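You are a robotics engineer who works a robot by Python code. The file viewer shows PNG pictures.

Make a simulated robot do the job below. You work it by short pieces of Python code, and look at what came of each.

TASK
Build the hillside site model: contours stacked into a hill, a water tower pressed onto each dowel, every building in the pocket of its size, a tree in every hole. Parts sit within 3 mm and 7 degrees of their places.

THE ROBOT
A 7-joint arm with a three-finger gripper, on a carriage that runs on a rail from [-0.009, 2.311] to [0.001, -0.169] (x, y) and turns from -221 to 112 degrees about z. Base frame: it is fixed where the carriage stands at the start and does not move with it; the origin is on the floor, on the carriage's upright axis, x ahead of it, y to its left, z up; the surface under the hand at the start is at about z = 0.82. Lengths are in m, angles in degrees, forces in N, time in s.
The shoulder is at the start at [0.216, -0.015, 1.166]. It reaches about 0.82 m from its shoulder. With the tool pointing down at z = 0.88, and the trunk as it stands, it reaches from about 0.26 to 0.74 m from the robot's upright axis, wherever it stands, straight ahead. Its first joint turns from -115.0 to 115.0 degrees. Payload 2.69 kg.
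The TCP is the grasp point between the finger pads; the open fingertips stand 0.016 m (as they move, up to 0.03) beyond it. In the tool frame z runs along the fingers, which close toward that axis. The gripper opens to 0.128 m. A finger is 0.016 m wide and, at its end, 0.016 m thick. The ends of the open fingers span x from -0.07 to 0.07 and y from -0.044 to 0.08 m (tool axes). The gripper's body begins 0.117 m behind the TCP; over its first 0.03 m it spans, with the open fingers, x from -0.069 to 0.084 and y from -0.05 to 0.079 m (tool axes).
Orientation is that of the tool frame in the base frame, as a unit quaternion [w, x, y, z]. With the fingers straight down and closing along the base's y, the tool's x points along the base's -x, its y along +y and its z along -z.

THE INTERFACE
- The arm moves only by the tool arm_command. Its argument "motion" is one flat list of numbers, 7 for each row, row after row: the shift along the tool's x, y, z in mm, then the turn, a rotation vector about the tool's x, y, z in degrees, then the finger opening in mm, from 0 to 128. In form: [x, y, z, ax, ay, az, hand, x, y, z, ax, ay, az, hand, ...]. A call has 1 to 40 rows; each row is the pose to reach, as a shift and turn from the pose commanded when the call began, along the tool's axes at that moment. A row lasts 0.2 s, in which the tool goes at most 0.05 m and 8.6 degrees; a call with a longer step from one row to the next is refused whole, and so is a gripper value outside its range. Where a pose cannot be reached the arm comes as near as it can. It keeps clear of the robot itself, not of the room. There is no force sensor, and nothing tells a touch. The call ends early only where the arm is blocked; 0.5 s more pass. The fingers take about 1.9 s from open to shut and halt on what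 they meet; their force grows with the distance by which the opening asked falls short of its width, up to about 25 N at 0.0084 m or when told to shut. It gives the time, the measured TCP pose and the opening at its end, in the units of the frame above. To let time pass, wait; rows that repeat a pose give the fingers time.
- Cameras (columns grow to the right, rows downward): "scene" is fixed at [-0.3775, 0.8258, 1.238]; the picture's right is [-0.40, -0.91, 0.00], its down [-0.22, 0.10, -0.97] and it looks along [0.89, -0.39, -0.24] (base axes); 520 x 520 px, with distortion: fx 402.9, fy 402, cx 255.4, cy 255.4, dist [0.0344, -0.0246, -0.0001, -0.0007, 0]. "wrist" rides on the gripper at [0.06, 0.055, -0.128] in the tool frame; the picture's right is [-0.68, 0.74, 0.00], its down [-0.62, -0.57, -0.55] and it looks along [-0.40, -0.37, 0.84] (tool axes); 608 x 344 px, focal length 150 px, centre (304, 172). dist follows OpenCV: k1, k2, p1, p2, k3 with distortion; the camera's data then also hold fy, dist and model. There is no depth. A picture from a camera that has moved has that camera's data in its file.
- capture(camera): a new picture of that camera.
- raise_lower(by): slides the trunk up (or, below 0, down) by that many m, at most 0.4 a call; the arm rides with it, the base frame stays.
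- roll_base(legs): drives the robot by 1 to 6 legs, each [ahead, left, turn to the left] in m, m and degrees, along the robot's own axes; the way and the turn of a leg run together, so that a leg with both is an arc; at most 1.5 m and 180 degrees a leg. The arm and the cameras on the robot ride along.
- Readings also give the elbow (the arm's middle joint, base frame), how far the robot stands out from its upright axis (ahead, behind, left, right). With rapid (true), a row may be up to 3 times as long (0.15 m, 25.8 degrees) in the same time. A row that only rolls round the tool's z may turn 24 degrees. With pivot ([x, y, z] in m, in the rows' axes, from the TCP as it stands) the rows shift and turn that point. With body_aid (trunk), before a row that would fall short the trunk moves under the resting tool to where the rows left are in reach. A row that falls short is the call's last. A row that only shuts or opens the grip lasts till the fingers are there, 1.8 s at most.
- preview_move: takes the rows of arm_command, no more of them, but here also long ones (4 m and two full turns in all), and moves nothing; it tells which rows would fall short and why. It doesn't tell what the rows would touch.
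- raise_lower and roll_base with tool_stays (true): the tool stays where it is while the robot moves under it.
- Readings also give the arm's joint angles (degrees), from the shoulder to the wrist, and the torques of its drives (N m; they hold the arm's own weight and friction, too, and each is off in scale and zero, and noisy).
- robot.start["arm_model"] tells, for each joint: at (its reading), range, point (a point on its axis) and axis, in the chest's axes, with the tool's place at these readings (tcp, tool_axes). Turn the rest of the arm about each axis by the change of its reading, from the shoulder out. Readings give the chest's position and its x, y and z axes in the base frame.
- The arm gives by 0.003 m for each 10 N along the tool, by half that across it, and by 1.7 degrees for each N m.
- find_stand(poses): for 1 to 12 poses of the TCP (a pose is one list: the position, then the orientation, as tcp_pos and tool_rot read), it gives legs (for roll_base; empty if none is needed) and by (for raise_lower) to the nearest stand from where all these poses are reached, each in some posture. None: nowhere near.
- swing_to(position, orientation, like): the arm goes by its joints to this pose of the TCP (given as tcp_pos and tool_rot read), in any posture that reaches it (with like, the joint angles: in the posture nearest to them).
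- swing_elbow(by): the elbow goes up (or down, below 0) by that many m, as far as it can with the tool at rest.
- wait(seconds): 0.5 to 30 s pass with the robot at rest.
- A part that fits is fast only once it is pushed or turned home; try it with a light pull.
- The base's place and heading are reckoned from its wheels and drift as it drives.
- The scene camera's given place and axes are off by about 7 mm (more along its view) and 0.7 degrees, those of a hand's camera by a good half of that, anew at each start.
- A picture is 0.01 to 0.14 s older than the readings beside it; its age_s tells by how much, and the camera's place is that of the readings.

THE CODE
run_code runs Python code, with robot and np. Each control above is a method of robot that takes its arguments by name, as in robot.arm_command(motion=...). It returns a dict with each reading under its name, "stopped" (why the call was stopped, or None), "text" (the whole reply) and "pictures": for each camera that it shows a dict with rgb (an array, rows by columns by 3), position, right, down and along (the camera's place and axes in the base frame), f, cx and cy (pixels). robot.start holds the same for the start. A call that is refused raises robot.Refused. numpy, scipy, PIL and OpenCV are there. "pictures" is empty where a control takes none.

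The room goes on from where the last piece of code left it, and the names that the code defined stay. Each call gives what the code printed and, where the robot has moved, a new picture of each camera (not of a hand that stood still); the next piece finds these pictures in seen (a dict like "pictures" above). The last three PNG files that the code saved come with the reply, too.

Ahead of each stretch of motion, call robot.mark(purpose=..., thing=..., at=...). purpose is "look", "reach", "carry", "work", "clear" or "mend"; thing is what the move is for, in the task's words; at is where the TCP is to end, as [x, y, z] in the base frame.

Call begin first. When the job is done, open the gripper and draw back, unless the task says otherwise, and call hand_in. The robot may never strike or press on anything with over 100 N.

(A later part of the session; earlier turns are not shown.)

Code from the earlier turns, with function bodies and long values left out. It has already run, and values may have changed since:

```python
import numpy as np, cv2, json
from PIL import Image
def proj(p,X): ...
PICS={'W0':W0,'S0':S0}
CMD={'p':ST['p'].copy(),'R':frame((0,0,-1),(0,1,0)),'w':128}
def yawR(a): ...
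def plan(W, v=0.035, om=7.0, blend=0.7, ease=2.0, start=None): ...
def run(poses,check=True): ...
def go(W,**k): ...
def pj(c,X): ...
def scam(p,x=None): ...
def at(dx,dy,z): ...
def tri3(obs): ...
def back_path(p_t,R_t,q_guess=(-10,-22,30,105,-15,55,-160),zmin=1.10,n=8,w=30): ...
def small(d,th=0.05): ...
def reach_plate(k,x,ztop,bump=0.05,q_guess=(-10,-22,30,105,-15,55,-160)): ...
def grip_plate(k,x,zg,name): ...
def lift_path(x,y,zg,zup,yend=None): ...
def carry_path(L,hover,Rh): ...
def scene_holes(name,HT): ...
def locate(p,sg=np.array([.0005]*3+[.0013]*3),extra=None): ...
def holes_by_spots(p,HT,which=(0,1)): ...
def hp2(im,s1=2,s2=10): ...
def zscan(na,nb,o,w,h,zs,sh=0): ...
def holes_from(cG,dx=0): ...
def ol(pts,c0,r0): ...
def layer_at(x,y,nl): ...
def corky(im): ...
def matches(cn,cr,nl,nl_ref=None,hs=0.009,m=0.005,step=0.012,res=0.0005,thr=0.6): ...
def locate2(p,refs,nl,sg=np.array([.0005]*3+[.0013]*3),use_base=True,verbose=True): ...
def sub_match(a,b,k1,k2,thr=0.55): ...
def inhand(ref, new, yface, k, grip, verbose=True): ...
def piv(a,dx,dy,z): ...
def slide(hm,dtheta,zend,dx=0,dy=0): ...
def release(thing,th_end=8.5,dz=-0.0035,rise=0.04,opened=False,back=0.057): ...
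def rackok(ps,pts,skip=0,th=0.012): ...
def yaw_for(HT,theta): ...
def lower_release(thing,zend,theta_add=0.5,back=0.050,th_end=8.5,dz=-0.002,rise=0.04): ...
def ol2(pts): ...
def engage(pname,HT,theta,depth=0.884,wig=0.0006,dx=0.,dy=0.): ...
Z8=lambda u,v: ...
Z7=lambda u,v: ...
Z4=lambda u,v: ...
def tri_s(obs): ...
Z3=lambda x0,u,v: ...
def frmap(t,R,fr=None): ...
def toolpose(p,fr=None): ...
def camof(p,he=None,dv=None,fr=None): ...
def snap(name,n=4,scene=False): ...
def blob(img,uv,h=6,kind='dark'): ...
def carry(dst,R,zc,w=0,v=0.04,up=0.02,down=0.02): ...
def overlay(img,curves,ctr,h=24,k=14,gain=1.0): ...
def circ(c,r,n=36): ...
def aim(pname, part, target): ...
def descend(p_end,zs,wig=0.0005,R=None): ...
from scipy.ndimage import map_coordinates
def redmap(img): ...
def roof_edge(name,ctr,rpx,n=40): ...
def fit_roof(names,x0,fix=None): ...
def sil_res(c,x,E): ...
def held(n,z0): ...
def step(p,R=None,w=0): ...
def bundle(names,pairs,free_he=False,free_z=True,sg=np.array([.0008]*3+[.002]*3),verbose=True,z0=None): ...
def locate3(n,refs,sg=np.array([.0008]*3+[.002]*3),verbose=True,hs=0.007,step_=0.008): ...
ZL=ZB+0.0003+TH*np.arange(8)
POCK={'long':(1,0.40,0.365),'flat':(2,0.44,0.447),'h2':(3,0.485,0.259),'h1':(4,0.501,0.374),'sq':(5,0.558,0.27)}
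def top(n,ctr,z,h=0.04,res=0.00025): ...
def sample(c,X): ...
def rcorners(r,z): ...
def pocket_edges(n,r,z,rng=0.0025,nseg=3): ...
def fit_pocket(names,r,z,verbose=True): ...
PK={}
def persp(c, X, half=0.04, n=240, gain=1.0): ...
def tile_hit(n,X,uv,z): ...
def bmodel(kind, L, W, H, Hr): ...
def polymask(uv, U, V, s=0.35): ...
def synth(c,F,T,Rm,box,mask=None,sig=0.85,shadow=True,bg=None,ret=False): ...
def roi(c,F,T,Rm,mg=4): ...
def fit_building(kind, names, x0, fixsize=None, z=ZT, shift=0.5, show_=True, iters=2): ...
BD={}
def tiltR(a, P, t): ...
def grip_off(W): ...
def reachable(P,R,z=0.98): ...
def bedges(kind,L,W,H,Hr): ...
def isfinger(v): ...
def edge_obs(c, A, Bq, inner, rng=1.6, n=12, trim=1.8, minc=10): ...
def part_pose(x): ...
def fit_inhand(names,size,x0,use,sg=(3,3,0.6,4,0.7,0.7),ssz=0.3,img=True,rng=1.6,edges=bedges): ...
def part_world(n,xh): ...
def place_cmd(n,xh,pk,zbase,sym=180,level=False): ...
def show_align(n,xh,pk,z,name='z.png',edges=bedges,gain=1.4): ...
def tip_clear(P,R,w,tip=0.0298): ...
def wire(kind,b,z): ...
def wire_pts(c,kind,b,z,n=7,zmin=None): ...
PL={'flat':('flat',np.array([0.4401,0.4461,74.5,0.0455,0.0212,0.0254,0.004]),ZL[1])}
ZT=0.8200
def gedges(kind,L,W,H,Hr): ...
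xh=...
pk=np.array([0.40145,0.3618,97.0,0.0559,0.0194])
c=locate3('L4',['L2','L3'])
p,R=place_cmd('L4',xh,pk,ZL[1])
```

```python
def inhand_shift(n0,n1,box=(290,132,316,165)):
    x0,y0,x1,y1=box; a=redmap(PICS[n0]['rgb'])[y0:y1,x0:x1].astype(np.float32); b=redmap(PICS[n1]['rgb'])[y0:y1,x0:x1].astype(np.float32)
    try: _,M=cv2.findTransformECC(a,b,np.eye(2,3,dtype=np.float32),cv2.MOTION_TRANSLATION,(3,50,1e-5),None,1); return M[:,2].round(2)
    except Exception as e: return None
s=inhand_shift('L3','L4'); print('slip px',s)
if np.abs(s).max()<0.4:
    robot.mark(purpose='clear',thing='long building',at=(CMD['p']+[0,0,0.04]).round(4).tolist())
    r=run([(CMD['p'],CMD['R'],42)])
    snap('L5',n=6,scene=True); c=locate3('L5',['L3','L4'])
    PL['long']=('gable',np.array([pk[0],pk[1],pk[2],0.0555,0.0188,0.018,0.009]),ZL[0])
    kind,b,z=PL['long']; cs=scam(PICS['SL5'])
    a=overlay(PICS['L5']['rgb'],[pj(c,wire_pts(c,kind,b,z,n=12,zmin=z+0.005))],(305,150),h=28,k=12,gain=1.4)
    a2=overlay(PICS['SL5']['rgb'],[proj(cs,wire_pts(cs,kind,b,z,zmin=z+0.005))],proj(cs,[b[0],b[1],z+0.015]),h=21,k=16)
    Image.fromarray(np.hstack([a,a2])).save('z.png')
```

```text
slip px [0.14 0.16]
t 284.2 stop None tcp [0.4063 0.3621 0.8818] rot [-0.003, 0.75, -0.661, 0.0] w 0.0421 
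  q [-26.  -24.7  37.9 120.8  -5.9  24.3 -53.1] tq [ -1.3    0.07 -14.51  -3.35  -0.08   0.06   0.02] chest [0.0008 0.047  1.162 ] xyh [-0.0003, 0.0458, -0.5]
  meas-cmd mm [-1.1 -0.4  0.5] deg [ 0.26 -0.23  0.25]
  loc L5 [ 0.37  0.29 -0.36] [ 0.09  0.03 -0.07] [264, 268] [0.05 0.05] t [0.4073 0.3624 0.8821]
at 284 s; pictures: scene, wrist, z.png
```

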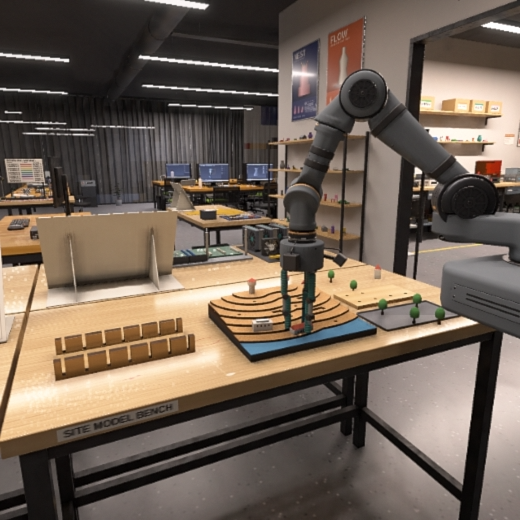

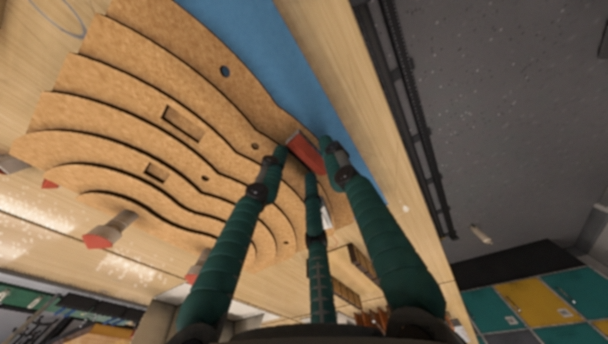

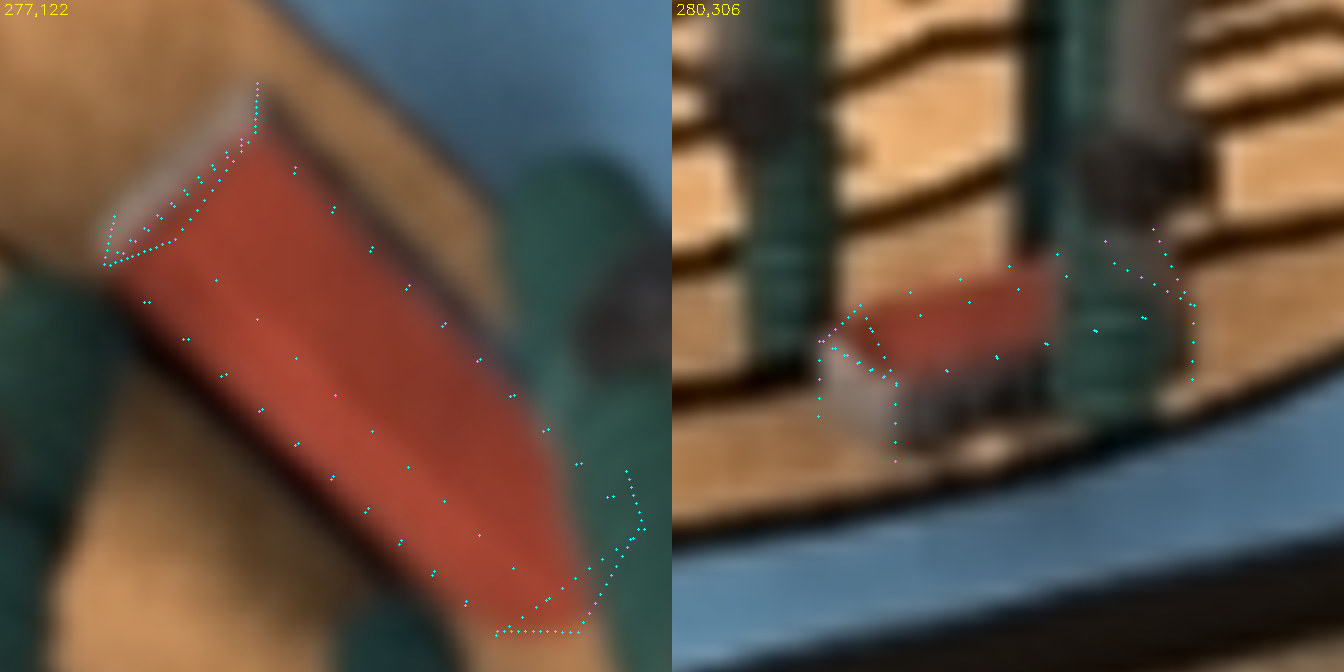

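```python
rows=[]
for k,kind,names_ in [('h1','gable',['N1','V3','B1','T2']),('h2','gable',['N1','L0','T2','N0'])]:
    BD[k],ims=fit_building(kind,names_,BD[k],z=ZT,shift=0.35); rows.append(np.hstack(ims))
BD['sq'],ims=fit_building('sq',['N1','T2','T1','N0'],BD['sq'],z=ZT,shift=0.35); rows.append(np.hstack(ims))
Image.fromarray(np.vstack(rows)).save('z.png')
for k,ns in [('h2',['L2','L3','F2','F3','B2','B5']),('h1',['F2','F3','N6','N4']),('sq',['L3','F3','B2','B5','N7'])]:
    print(k); PK[k]=fit_pocket(ns,PK[k],ZL[POCK[k][0]])
```

```text
gable [719.8 192.7  -2.7  27.   16.   18.2   7.9] shifts [ 0.1  0.8 -0.  -0.3  0.1 -0.1 -0.2  0.8]
gable [756.1 139.6 -42.3  36.5  18.   21.5   8.4] shifts [ 0.   0.7  0.6  1.4 -0.6  1.4 -0.2 -0.3]
sq [ 746.5 -168.1   49.7   20.9   20.7   35.2   17.7] shifts [ 0.1 -0.2 -0.3  0.5  0.4  0.3  0.3  0.1]
h2
[0.4838 0.2599] yaw 99.9 size [37.1 18.3]
     L2 [0.04, 0.14, -0.22, 0.03]
     L3 [0.02, 0.07, -0.45, -0.03]
     F2 [0.21, -0.4, 0.21, 0.04]
     F3 [0.13, -0.29, -0.11, 0.0]
     B2 [-0.01, 0.27, 0.3, -0.03]
     B5 [-0.25, 0.17, 0.07, 0.02]
h1
[0.4996 0.375 ] yaw 96.7 size [28.4 16.4]
     F2 [0.04, -0.0, -0.03, 0.07]
     F3 [0.12, 0.02, -0.42, -0.0]
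     N6 [-0.05, -0.04, 0.06, 0.01]
     N4 [0.02, 0.02, 0.08, -0.05]
sq
[0.5488 0.2748] yaw 96.5 size [21.3 21.7]
     L3 [-0.06, -0.08, -1.02, -0.08]
     F3 [-0.46, -0.5, -0.89, 0.02]
     B2 [0.2, 0.37, 0.09, -0.12]
     B5 [0.08, 0.14, 0.15, 0.01]
     N7 [-0.02, 0.34, 0.59, 0.15]
at 284 s; pictures: z.png
```

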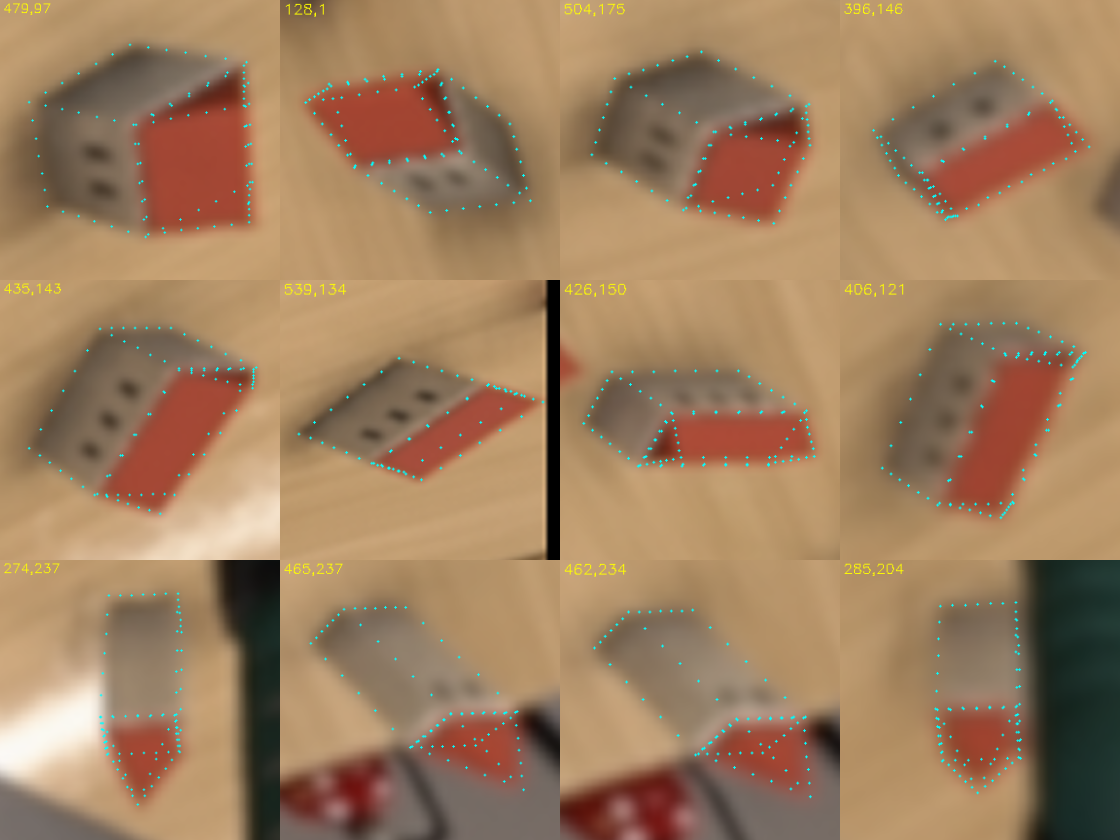

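```python
_sample=sample
for gam in (1.6,2.2):
    def sample(c,X):
        d=dict(c); d['rgb']=255*(c['rgb']/255.)**gam; return _sample(d,X)
    print('gamma',gam)
    for k,ns in [('h2',['L2','L3','F2','F3','B2','B5','N6']),('h1',['F2','F3','N6','N4','N7']),('sq',['L3','F3','B2','B5','N7','N6']),('long',['F2','F3','N6','T3'])]:
        print(k); fit_pocket(ns,PK[k],ZL[POCK[k][0]])
sample=_sample
```

```text
gamma 1.6
h2
[0.4838 0.2599] yaw 99.7 size [37.3 18.5]
     L2 [0.04, 0.12, -0.14, 0.05]
     L3 [0.02, 0.09, -0.27, -0.01]
     F2 [0.24, -0.2, 0.18, 0.04]
     F3 [0.14, -0.12, -0.09, 0.01]
     B2 [0.04, 0.22, 0.2, 0.02]
     B5 [-0.16, 0.13, -0.03, 0.06]
     N6 [-0.19, -0.54, -0.15, -0.23]
h1
[0.4996 0.3749] yaw 96.7 size [28.6 16.6]
     F2 [-0.04, 0.0, 0.05, 0.08]
     F3 [0.02, 0.02, -0.27, -0.01]
     N6 [-0.08, -0.02, 0.04, -0.01]
     N4 [-0.02, 0.03, 0.06, -0.07]
     N7 [0.24, -0.03, -0.04, 0.04]
sq
[0.5488 0.2748] yaw 96.5 size [21.5 21.8]
     L3 [-0.04, -0.02, -0.68, -0.03]
     F3 [-0.37, -0.24, -0.57, 0.06]
     B2 [0.21, 0.36, 0.08, -0.1]
     B5 [0.08, 0.17, 0.14, 0.01]
     N7 [-0.02, 0.36, 0.59, 0.17]
     N6 [-0.06, -0.5, -0.03, -0.29]
long
[0.4014 0.3618] yaw 97.0 size [56.3 19.6]
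     F2 [-0.08, 0.04, 0.2, -0.03]
     F3 [-0.01, 0.03, 0.17, 0.05]
     N6 [0.01, -0.1, -0.16, None]
     T3 [0.22, -0.01, -0.45, -0.09]
gamma 2.2
h2
[0.4838 0.2598] yaw 99.7 size [37.6 18.8]
     L2 [0.01, 0.08, -0.04, 0.04]
     L3 [-0.03, 0.07, -0.11, -0.01]
     F2 [0.2, -0.12, 0.16, 0.02]
     F3 [0.1, -0.08, -0.06, -0.02]
     B2 [0.04, 0.17, 0.09, 0.03]
     B5 [-0.12, 0.08, -0.12, 0.06]
     N6 [-0.12, -0.36, -0.21, -0.13]
h1
[0.4995 0.3749] yaw 96.7 size [28.9 16.8]
     F2 [-0.05, -0.0, 0.15, 0.08]
     F3 [-0.03, 0.01, -0.11, -0.01]
     N6 [-0.07, 0.0, 0.01, -0.02]
     N4 [-0.02, 0.05, 0.03, -0.08]
     N7 [0.22, -0.06, -0.08, 0.05]
sq
[0.5488 0.2747] yaw 96.5 size [21.8 22. ]
     L3 [-0.05, -0.05, -0.4, -0.01]
     F3 [-0.3, -0.14, -0.25, 0.07]
     B2 [0.2, 0.29, 0.04, -0.09]
     B5 [0.05, 0.13, 0.1, -0.01]
     N7 [-0.04, 0.31, 0.55, 0.17]
     N6 [-0.03, -0.27, -0.04, -0.26]
long
[0.4014 0.3618] yaw 97.0 size [56.7 19.9]
     F2 [-0.07, 0.03, 0.2, -0.03]
     F3 [-0.03, 0.01, 0.15, 0.02]
     N6 [0.02, -0.08, -0.17, None]
     T3 [0.27, 0.16, -0.35, 0.03]
at 284 s; pictures: none, as the robot has not moved
```

```python
def lin(c): d=dict(c); d['rgb']=255*(c['rgb']/255.)**2.2; return d
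def sample(c,X): return _sample(lin(c),X)
PK['h2']=np.array([0.4838,0.25985,99.7,0.0376,0.0188]); PK['h1']=np.array([0.49955,0.3749,96.7,0.0289,0.0168]); PK['sq']=np.array([0.5488,0.27475,96.5,0.0218,0.0218])
def edge_obs(c,A,Bq,inner,rng=1.6,n=12,trim=1.8,minc=10):
    ua,ub,ui=pj(c,[A,Bq,inner]); t=ub-ua; ln=np.linalg.norm(t); t/=ln; nn=np.array([t[1],-t[0]])
    if (ui-ua)@nn>0: nn=-nn
    I=c['rgb'].astype(np.float32); S=np.arange(-rng-1.5,rng+1.5001,0.1); out=[]
    if ln<2*trim+0.5: return np.zeros((0,3))
    for s in np.arange(trim,ln-trim+1e-6,1.0):
        P=ua+s*t+S[:,None]*nn; v=np.stack([map_coordinates(I[...,k],[P[:,1],P[:,0]],order=3) for k in range(3)],1)
        if isfinger(v[:len(S)//2-12]).any() or v[:len(S)//2-12].sum(1).max()<120: continue
        g0=np.linalg.norm(np.gradient(v,0.1,axis=0),axis=1); vl=(np.clip(v,0,255)/255)**2.2
        g=np.linalg.norm(np.gradient(vl,0.1,axis=0)/vl.mean(0)**0.55,axis=1); g[:15]=0; g[-15:]=0; i=np.argmax(g)
        if i<=15 or i>=len(S)-16 or g0[i]<minc: continue
        w=np.clip(g-0.75*g[i],0,None); out.append((*(ua+s*t+nn*(w@S/w.sum())),g0[i]))
    return np.array(out).reshape(-1,3)
b=BD['h1']; Rg=yawR(b[2]); Pg=np.array([b[0],b[1],0.8600])-Rg[:,1]*0.0045
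robot.mark(purpose='reach',thing='small house',at=Pg.round(4).tolist())
p0=CMD['p'].copy()
r=go([(p0+[0,0,0.035],CMD['R'],42,0.025),(np.array([0.44,0.325,0.945]),yawR(85),42),(np.array([0.57,0.22,0.95]),yawR(35),42),(np.array([0.70,0.19,0.93]),yawR(0),42),(Pg+[0,0,0.034],Rg,42,0.025)],v=0.045,om=7.5)
snap('H0',n=6,scene=True)
x,ims=fit_building('gable',['H0'],BD['h1'],fixsize=0.6,shift=0.02,z=ZT)
x2,ims2=fit_building('gable',['H0'],BD['h2'],fixsize=0.6,shift=0.02,z=ZT)
Image.fromarray(np.hstack([cv2.resize(i,(560,560),interpolation=cv2.INTER_CUBIC) for i in ims+ims2])).save('z.png')
```

```text
t 288.2 stop None tcp [0.7203 0.1868 0.8935] rot [-0.001, 0.022, 1.0, 0.0] w 0.0421 
  q [-13.1   0.6  73.3  34.3 -25.   85.9 -10.4] tq [ -1.52   0.02 -22.15  -6.39   0.11   0.02   0.05] chest [0.0009 0.047  1.162 ] xyh [-0.0003, 0.0458, -0.5]
  meas-cmd mm [ 0.7 -1.4 -0.5] deg [0.   0.11 0.22]
gable [719.8 191.9  -3.8  26.8  15.2  17.9   7.9] shifts [-0. -0.]
gable [756.7 138.6 -41.7  36.4  18.2  21.5   8.3] shifts [-0.  0.]
at 288 s; pictures: scene, wrist, z.png
```

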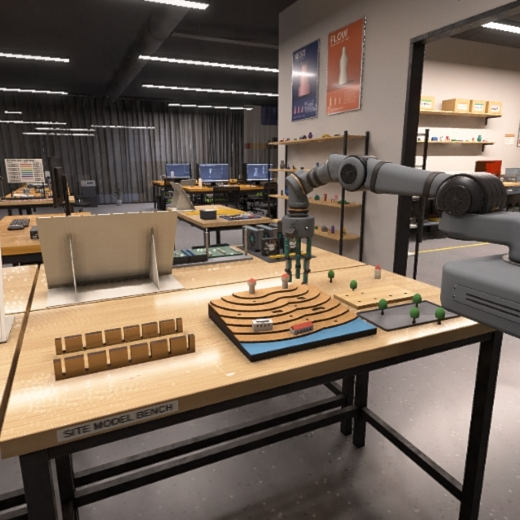

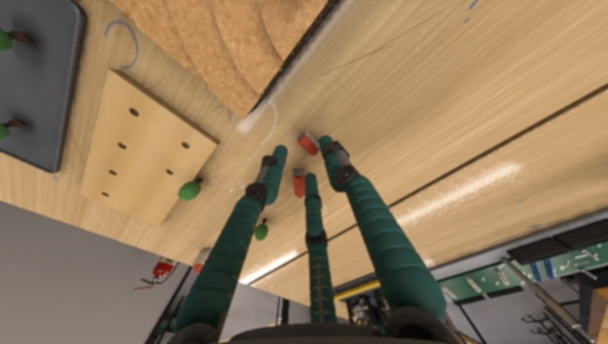

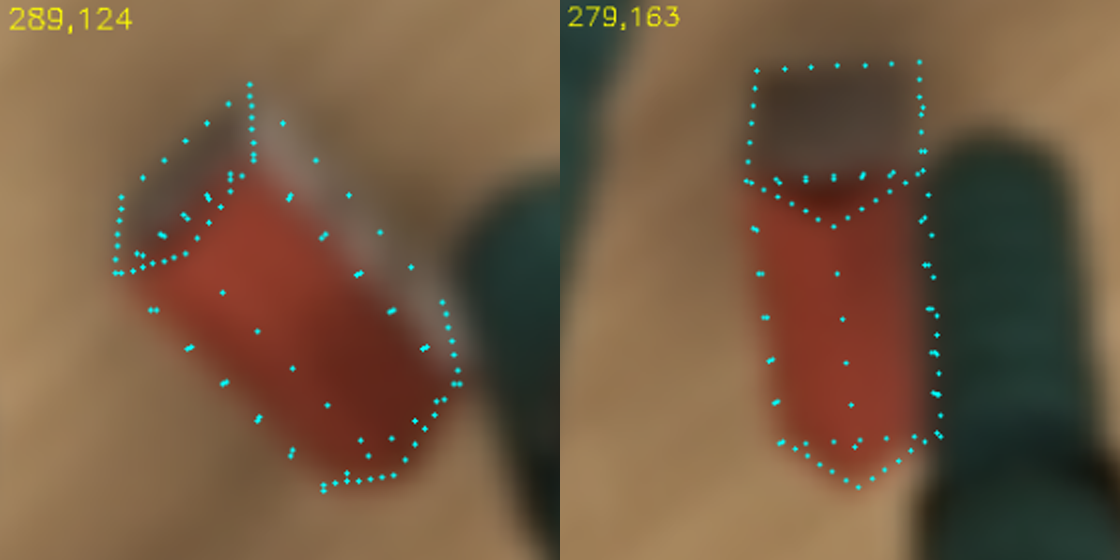

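```python
BD['h2'][:3]=[0.7564,0.1392,-42.0]
Rg=yawR(-3.5); Pg=np.array([0.7194,0.1930,0.8602])-Rg[:,1]*0.0045
r=run(plan([(Pg,Rg,39)],v=0.02)+[(Pg,Rg,0)])
snap('H1b',n=6,scene=True)
c=camof(PICS['H1b']); print(c['t'])
Image.fromarray(overlay(PICS['H1b']['rgb'],[],(308,152),h=30,k=14,gain=1.5)).save('z.png')
```

```text
t 290.2 stop None tcp [0.721  0.1892 0.861 ] rot [0.0, 0.03, 1.0, -0.002] w 0.0214 
  q [-13.3   0.8  77.8  32.6 -23.8  82.6  -8.2] tq [ -1.38  -0.14 -22.34  -6.75  -0.04   0.07   0.05] chest [0.0008 0.047  1.162 ] xyh [-0.0003, 0.0458, -0.5]
  meas-cmd mm [1.9 0.7 0.8] deg [-0.23  0.01  0.06]
[0.7206 0.1889 0.8606]
at 290 s; pictures: scene, wrist, z.png
```

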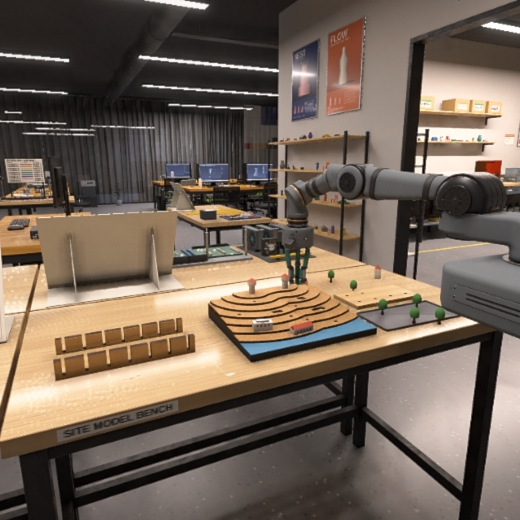

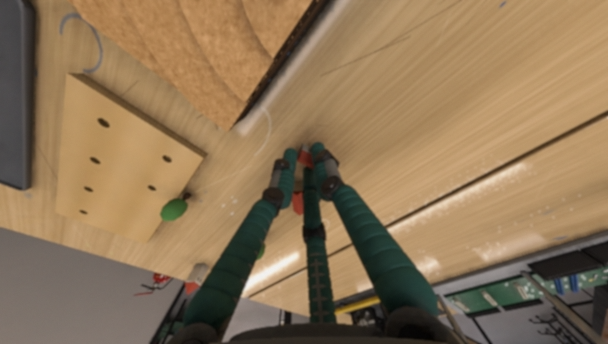

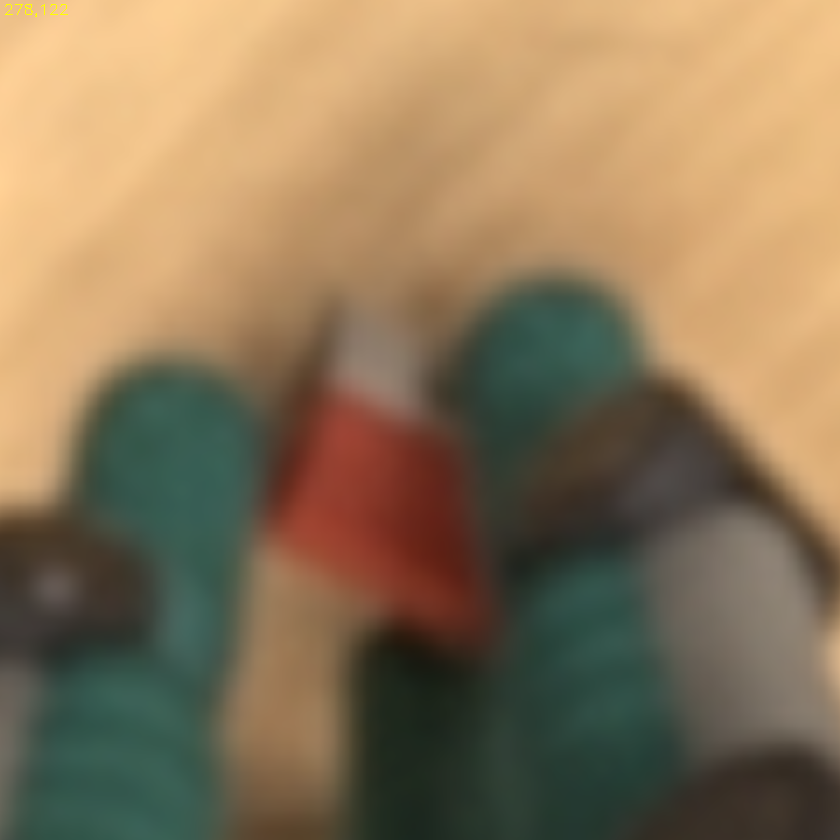

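```python
x0_=fit_inhand(['H0'],(0.0274,0.0156,0.018,0.008),(0.6,5.1,73.8,1.0,0,0),[['ty','tfy','g3','g4','g1','tx','by','v1']],sg=(3,3,0.5,4,0.1,0.1),ssz=0.8,edges=gedges,rng=2.0)
Image.open('z.png').save('z2.png')
xh=fit_inhand(['H1b'],(0.0274,0.0156,0.018,0.008),(-2.5,1.5,40.4,-27,0,0),[['ty','tfy','tx','v1','by','bx']],sg=(3,3,0.5,8,0.7,0.7),ssz=0.3,edges=gedges,rng=2.0)
```

```text
[-0.88  4.94 73.74 -0.69  0.01 -0.   28.06 16.08 17.91  8.03] [('H0', 'ty', 17, 0.1), ('H0', 'tfy', 17, 0.04), ('H0', 'g3', 4, 0.08), ('H0', 'g4', 2, -0.02), ('H0', 'g1', 5, 0.14), ('H0', 'tx', 3, -0.45), ('H0', 'by', 10, -0.2), ('H0', 'v1', 1, 0.0)]
[ -3.79   2.82  40.29 -17.57   0.34   0.55  27.39  15.88  18.13   8.  ] [('H1b', 'ty', 6, 0.05), ('H1b', 'tfy', 12, 0.11), ('H1b', 'tx', 7, -0.52), ('H1b', 'v1', 3, -0.07), ('H1b', 'bx', 9, 0.14)]
at 290 s; pictures: z2.png, z.png
```

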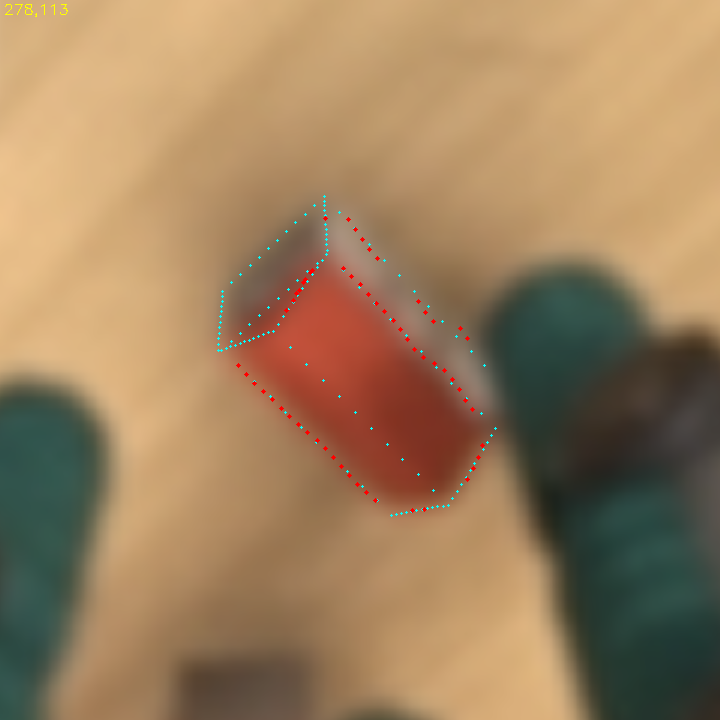

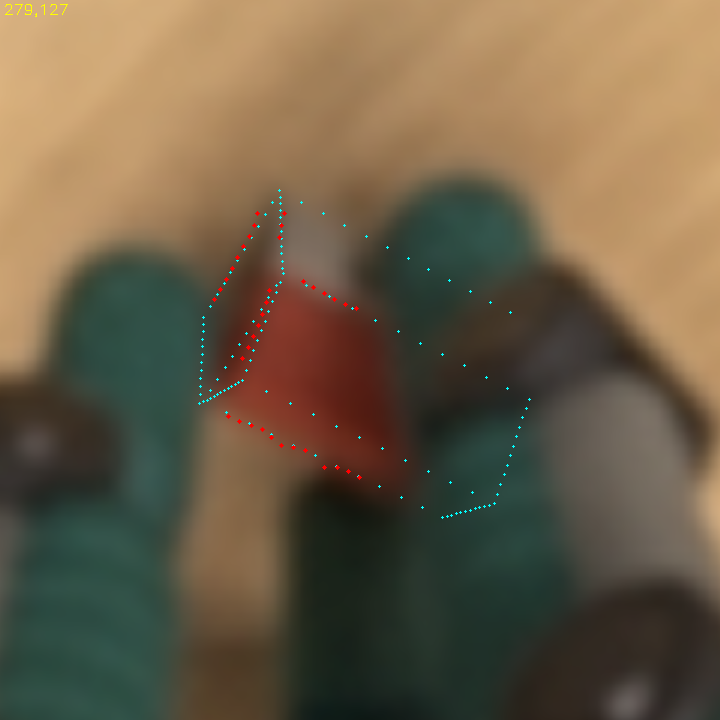

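```python
pk=PK['h1']; Rp=yawR(pk[2]+xh[3]); T,_=part_pose(xh); Pp=np.array([pk[0],pk[1],ZL[4]])-Rp@T
robot.mark(purpose='carry',thing='small house to its pocket',at=(Pp-[0,0,0.004]).round(4).tolist())
p0=CMD['p'].copy()
r=go([(p0+[0,0,0.04],Rg,0,0.025),(np.array([0.69,0.185,0.95]),yawR(5),0),(np.array([0.595,0.20,0.96]),yawR(30),0),(np.array([0.515,0.32,0.96]),yawR(70),0),(Pp+[0,0,0.025],Rp,0,0.025)],v=0.045,om=7.5)
snap('H2b',n=8,scene=True)
c=locate3('H2b',['F2','F3','L2','N6'])
C=rcorners(pk,ZL[4]); L=np.vstack([np.linspace(C[i],C[(i+1)%4],10) for i in range(4)])
Image.fromarray(overlay(PICS['H2b']['rgb'],[pj(c,L)],(306,146),h=30,k=14,gain=1.3)).save('z2.png')
xh=fit_inhand(['H1b','H2b'],(0.0277,0.0158,0.018,0.008),xh[:4].tolist()+[0,0],[['ty','tfy','v1','bx'],['ty','tfy','tx','v1','by','bx']],sg=(3,3,0.5,8,0.7,0.7),ssz=0.3,edges=gedges,rng=1.8)
```

```text
t 293.8 stop None tcp [0.5029 0.3701 0.9297] rot [0.0, -0.636, 0.772, 0.001] w 0.0214 
  q [-26.2 -14.5  40.4  97.1 -12.8  49.6 -51.7] tq [ -0.87  -0.3  -17.41  -5.34   0.07   0.04   0.01] chest [-0.0011  0.0463  1.1622] xyh [-0.0003, 0.0458, -0.5]
  meas-cmd mm [ 1.3 -0.5  0.6] deg [ 0.09  0.07 -0.16]
  loc H2b [-0.3   0.21  0.06] [ 0.04  0.   -0.07] [252, 237, 196, 161] [0.1 0.1] t [0.5029 0.3707 0.9301]
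[ -3.94   2.84  40.22 -18.77   0.55   0.91  27.7   15.89  18.13   8.  ] [('H1b', 'ty', 6, 0.26), ('H1b', 'tfy', 12, 0.01), ('H1b', 'v1', 3, -0.28), ('H1b', 'bx', 9, 0.13), ('H2b', 'ty', 7, -0.24), ('H2b', 'tfy', 16, -0.02), ('H2b', 'tx', 9, -0.54), ('H2b', 'by', 2, -0.23), ('H2b', 'bx', 2, 0.19)]
at 294 s; pictures: scene, wrist, z2.png, z.png
```

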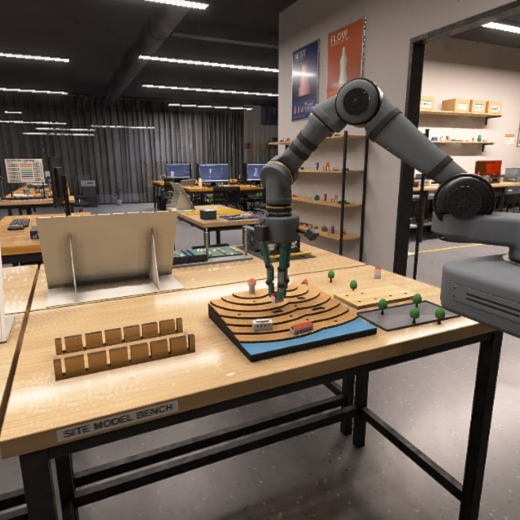

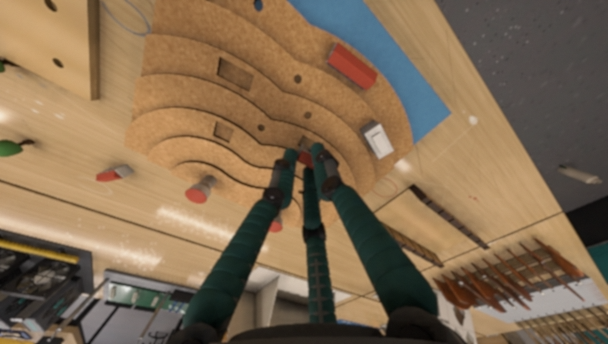

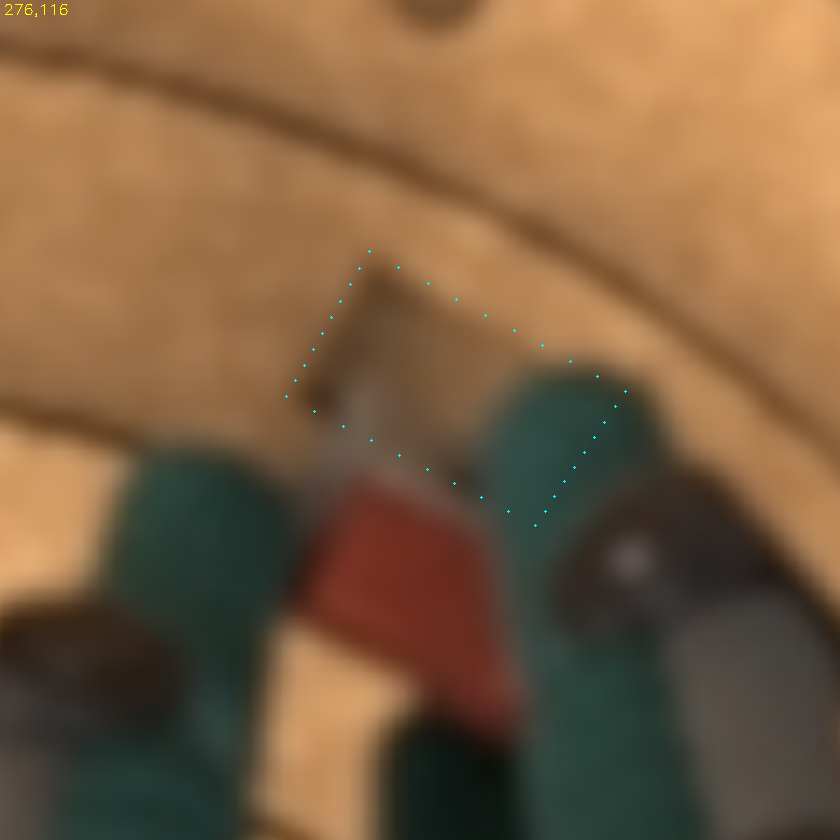

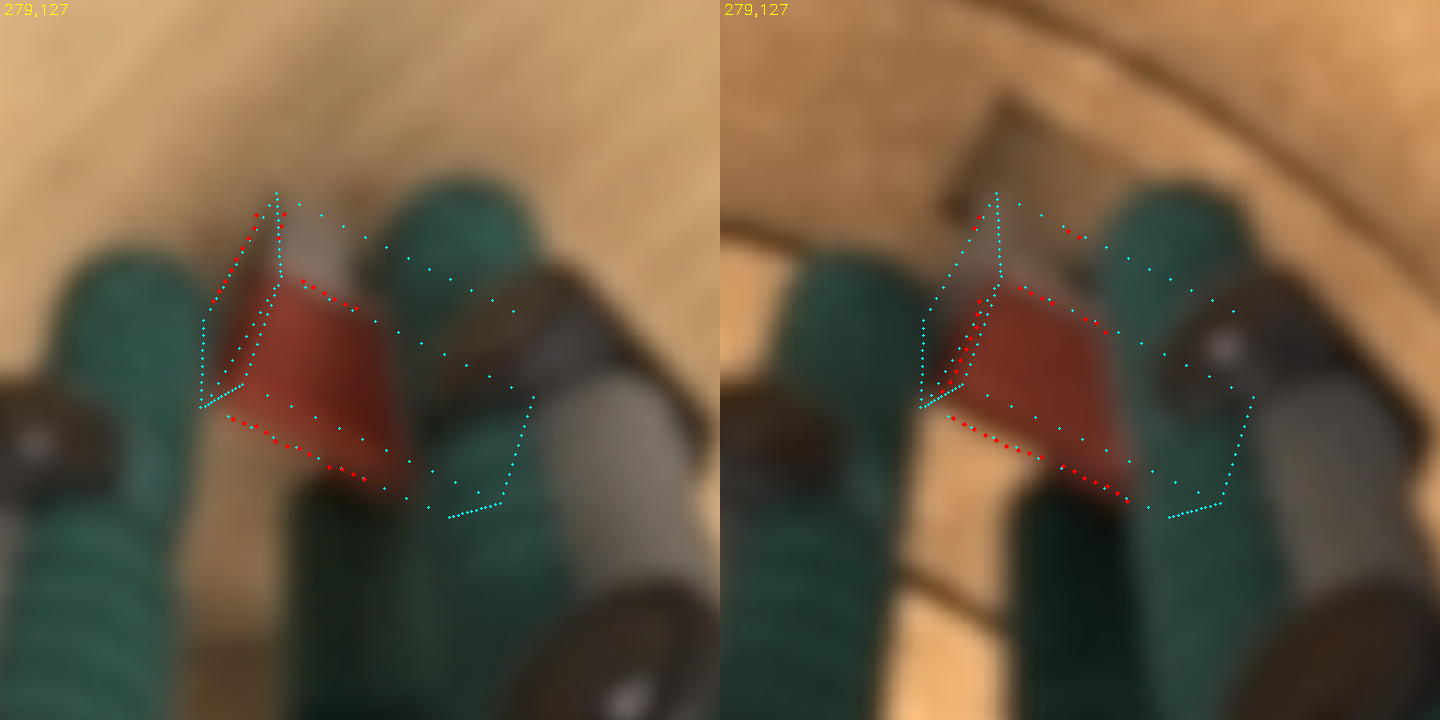

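```python
xh[4:6]=[0.2,0.3]
p,R=place_cmd('H2b',xh,pk,ZL[4]+0.002)
r=go([(p,R,0)],v=0.018)
snap('H3b',n=10,scene=True); c=locate3('H3b',['H2b','F3']); p,R=place_cmd('H3b',xh,pk,ZL[4]); show_align('H3b',xh,pk,ZL[4],edges=gedges,gain=1.7)
P,yaw,up=part_world('H3b',xh); cs=scam(PICS['SH3b']); b=np.r_[P[:2],yaw,xh[6:]*1e-3]
Image.fromarray(overlay(PICS['SH3b']['rgb'],[proj(cs,wire_pts(cs,'gable',b,P[2]))],proj(cs,P+[0,0,0.012]),h=18,k=20,gain=1.2)).save('z2.png'); print(tip_clear(c['t'],c['R'],21.4))
```

```text
part off by [ 1.27  0.22 24.09] yaw 0.93 tilt [-0.12  0.28]
t 294.8 stop None tcp [0.5007 0.3709 0.906 ] rot [0.0, -0.631, 0.776, 0.001] w 0.0214 
  q [-26.2 -14.7  43.4  98.3 -11.3  44.6 -49.7] tq [ -1.58  -0.51 -17.46  -4.69   0.11   0.01   0.05] chest [-0.001   0.0462  1.1622] xyh [-0.0003, 0.0458, -0.5]
  meas-cmd mm [0.4 0.5 1. ] deg [0.09 0.07 0.04]
  loc H3b [ 0.63 -0.56 -0.2 ] [-0.   -0.06  0.06] [291, 226] [0.07 0.08] t [0.5009 0.3701 0.9052]
  part off by [-0.76 -0.35  1.2 ] yaw 0.37 tilt [0.03 0.31]
[np.float64(11.7), np.float64(5.6), np.float64(11.6)]
at 295 s; pictures: scene, wrist, z.png, z2.png
```

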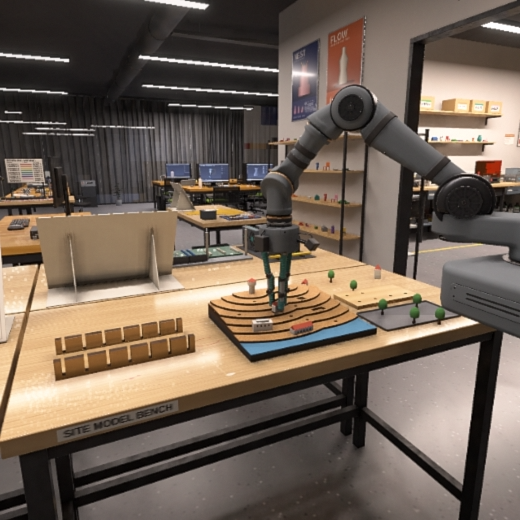

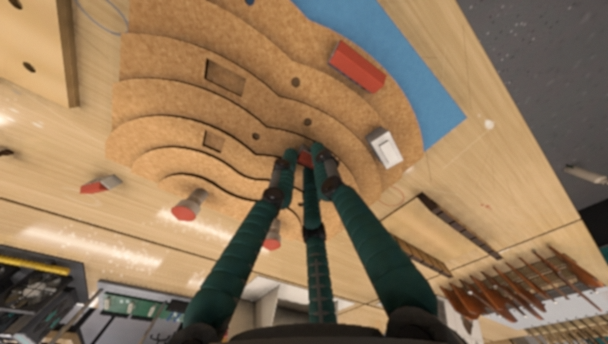

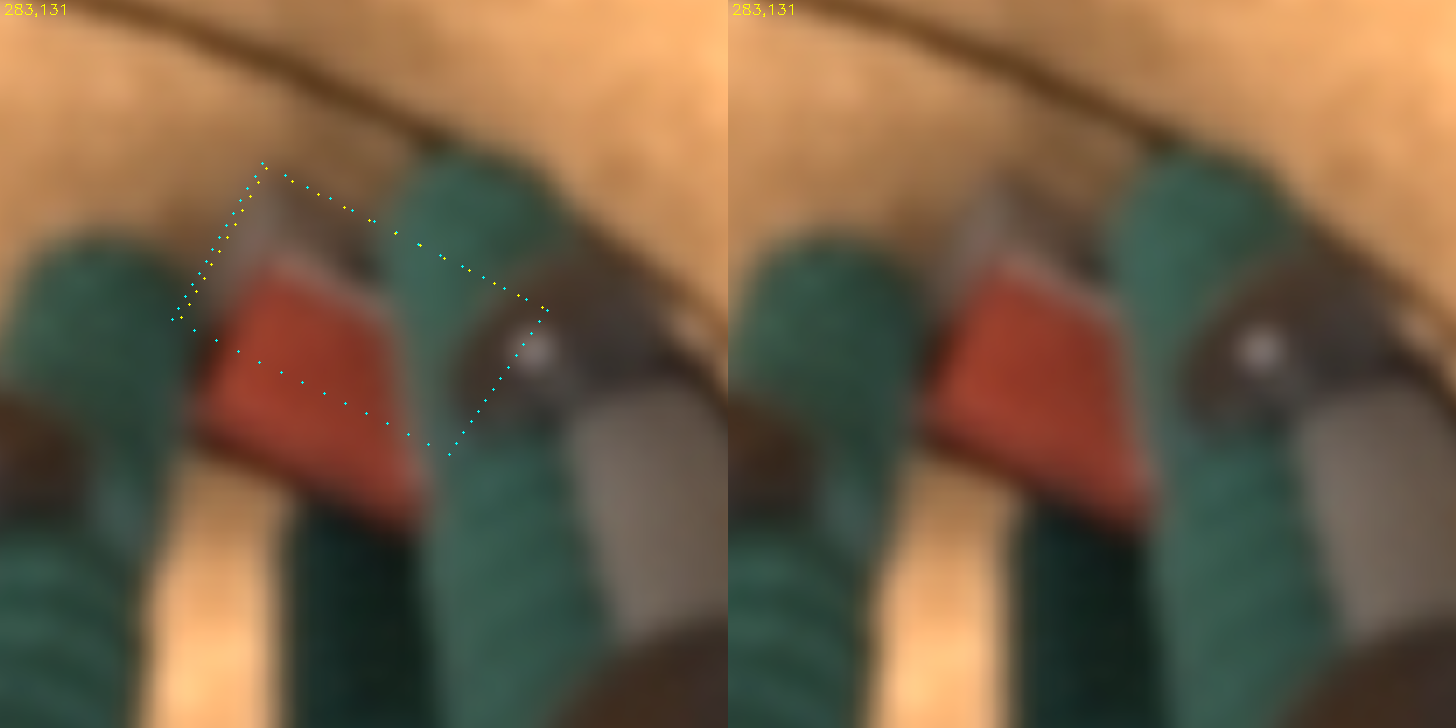

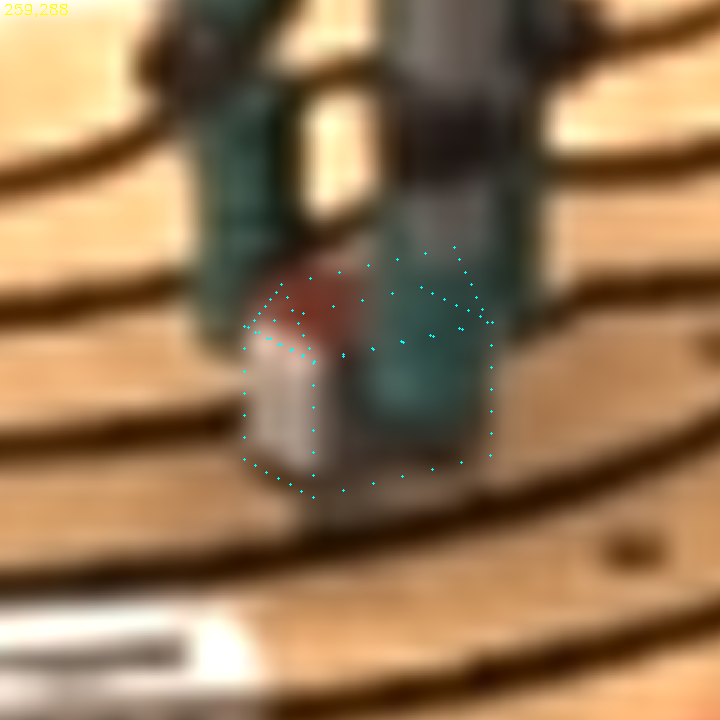

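```python
ps=np.radians(xh[3]); xh[:2]=-3.95*np.array([np.cos(ps),np.sin(ps)])+1.75*np.array([-np.sin(ps),np.cos(ps)]); xh[2]=39.6
p,R=place_cmd('H3b',xh,pk,ZL[4])
r=run([(p+[0,0,0.0015],R,0),(p+[0,0,0.0003],R,0),(p-[0,0,0.001],R,0),(p-[0,0,0.002],R,0),(p-[0,0,0.003],R,0)])
snap('H4b',n=6,scene=True); c=locate3('H4b',['H2b','H3b']); p,R=place_cmd('H4b',xh,pk,ZL[4]); print(tip_clear(c['t'],c['R'],21.4),tip_clear(c['t'],c['R'],36),inhand_shift('H3b','H4b',(295,142,313,168)))
Image.fromarray(np.hstack([overlay(PICS[n]['rgb'],[],(308,156),h=24,k=14,gain=1.7) for n in ('H3b','H4b')])).save('z.png')
```

```text
part off by [-1.   -1.08  1.83] yaw 0.37 tilt [0.03 0.31]
t 296.1 stop None tcp [0.502  0.3709 0.9011] rot [-0.002, -0.628, 0.778, 0.001] w 0.0214 
  q [-26.3 -14.6  44.2  98.  -11.2  44.2 -49.1] tq [ -1.68  -0.44 -16.58  -4.74   0.1    0.23  -0.02] chest [-0.0009  0.0463  1.1621] xyh [-0.0003, 0.0458, -0.5]
  meas-cmd mm [ 0.8 -0.6  0.9] deg [-0.05  0.25 -0.01]
  loc H4b [ 0.11 -0.09  0.12] [ 0.06 -0.04  0.  ] [289, 300] [0.07 0.06] t [0.5016 0.3713 0.9012]
  part off by [-0.22  0.1  -2.2 ] yaw -0.12 tilt [0.   0.31]
[np.float64(7.6), np.float64(1.6), np.float64(7.6)] [np.float64(13.7), np.float64(1.6), np.float64(7.6)] [0.04 0.15]
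at 296 s; pictures: scene, wrist, z.png
```

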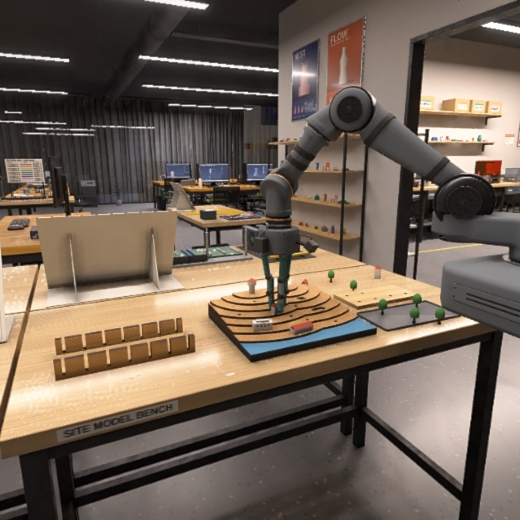

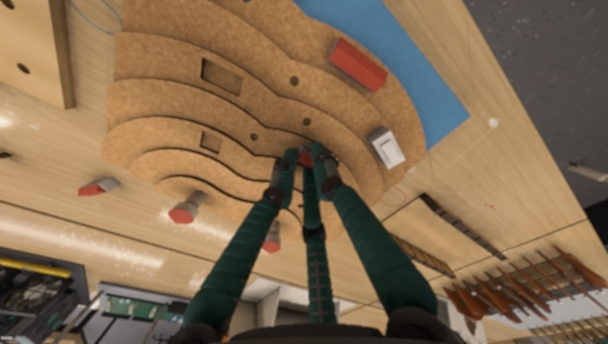

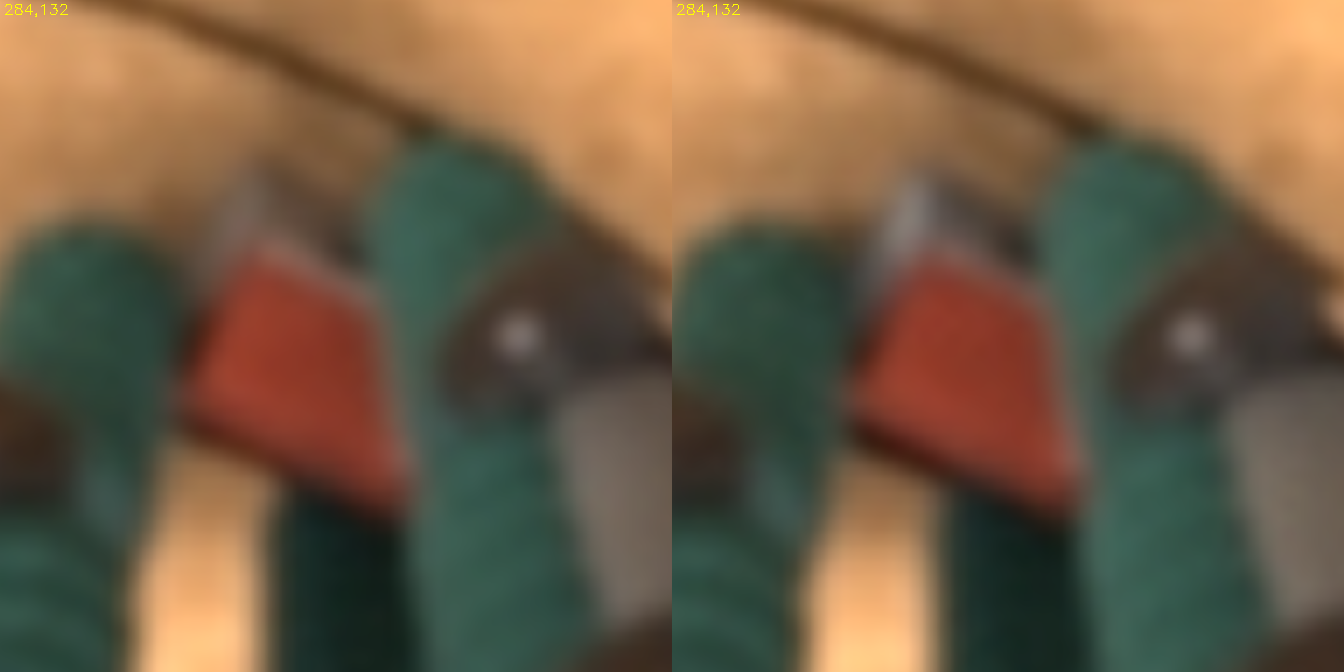

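```python
r=run([(p-[0,0,0.0035],R,0)])
snap('H5b',n=6,scene=True); c=locate3('H5b',['H4b','H3b']); p,R=place_cmd('H5b',xh,pk,ZL[4]); print(tip_clear(c['t'],c['R'],21.4),inhand_shift('H3b','H5b',(295,142,313,168)))
```

```text
t 296.4 stop None tcp [0.5023 0.3713 0.8992] rot [-0.002, -0.628, 0.778, 0.001] w 0.0214 
  q [-26.3 -14.6  44.3  98.  -11.1  43.9 -49. ] tq [ -1.18  -0.25 -17.04  -4.79  -0.01   0.22  -0.02] chest [-0.001   0.0462  1.1621] xyh [-0.0003, 0.0458, -0.5]
  meas-cmd mm [ 0.8 -0.1  0.3] deg [-0.06  0.25 -0.13]
  loc H5b [-0.43  0.35  0.66] [ 0.02 -0.03  0.01] [304, 301] [0.05 0.04] t [0.5016 0.3713 0.9004]
  part off by [-0.22  0.11 -2.98] yaw -0.12 tilt [0.02 0.31]
[np.float64(6.9), np.float64(0.8), np.float64(6.8)] [0.05 0.1 ]
at 296 s; pictures: scene, wrist
```

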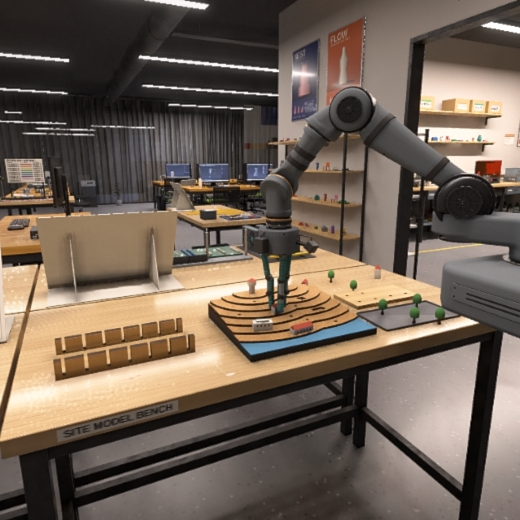

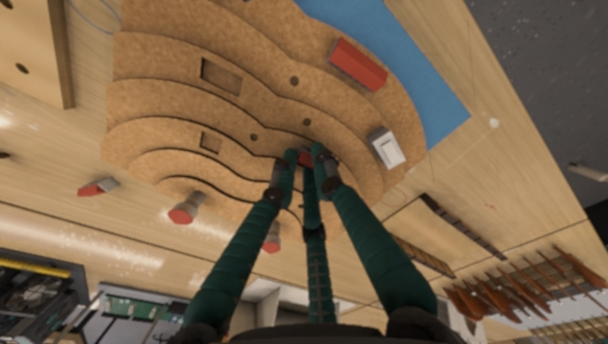

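```python
robot.mark(purpose='clear',thing='small house',at=(CMD['p']+[0,0,0.04]).round(4).tolist())
r=run([(CMD['p'],CMD['R'],38)])
snap('H6b',n=6,scene=True); c=locate3('H6b',['H4b','H5b'])
PL['h1']=('gable',np.array([pk[0],pk[1],pk[2],0.0277,0.0158,0.018,0.008]),ZL[3])
def check_placed(k,n):
    kind,b,z=PL[k]; cs=scam(PICS['S'+n]); c=camof(PICS[n])
    a=overlay(PICS[n]['rgb'],[pj(c,wire_pts(c,kind,b,z,n=10,zmin=z+0.005))],pj(c,[b[0],b[1],z+b[5]])[0],h=28,k=12,gain=1.4)
    a2=overlay(PICS['S'+n]['rgb'],[proj(cs,wire_pts(cs,kind,b,z,zmin=z+0.005))],proj(cs,[b[0],b[1],z+0.015]),h=21,k=16)
    Image.fromarray(np.hstack([a,a2])).save('z.png')
check_placed('h1','H6b')
```

```text
t 297.4 stop None tcp [0.5022 0.3712 0.8991] rot [-0.002, -0.628, 0.778, 0.001] w 0.0381 
  q [-26.3 -14.6  44.3  98.  -11.1  43.9 -49. ] tq [ -1.39  -0.52 -17.5   -4.7    0.02   0.06  -0.02] chest [-0.0011  0.0462  1.1621] xyh [-0.0003, 0.0458, -0.5]
  meas-cmd mm [ 0.7 -0.2  0.2] deg [-0.06  0.25 -0.13]
  loc H6b [-0.45  0.37  0.1 ] [ 0.01 -0.01 -0.01] [260, 258] [0.04 0.04] t [0.5016 0.3713 0.8998]
at 297 s; pictures: scene, wrist, z.png
```

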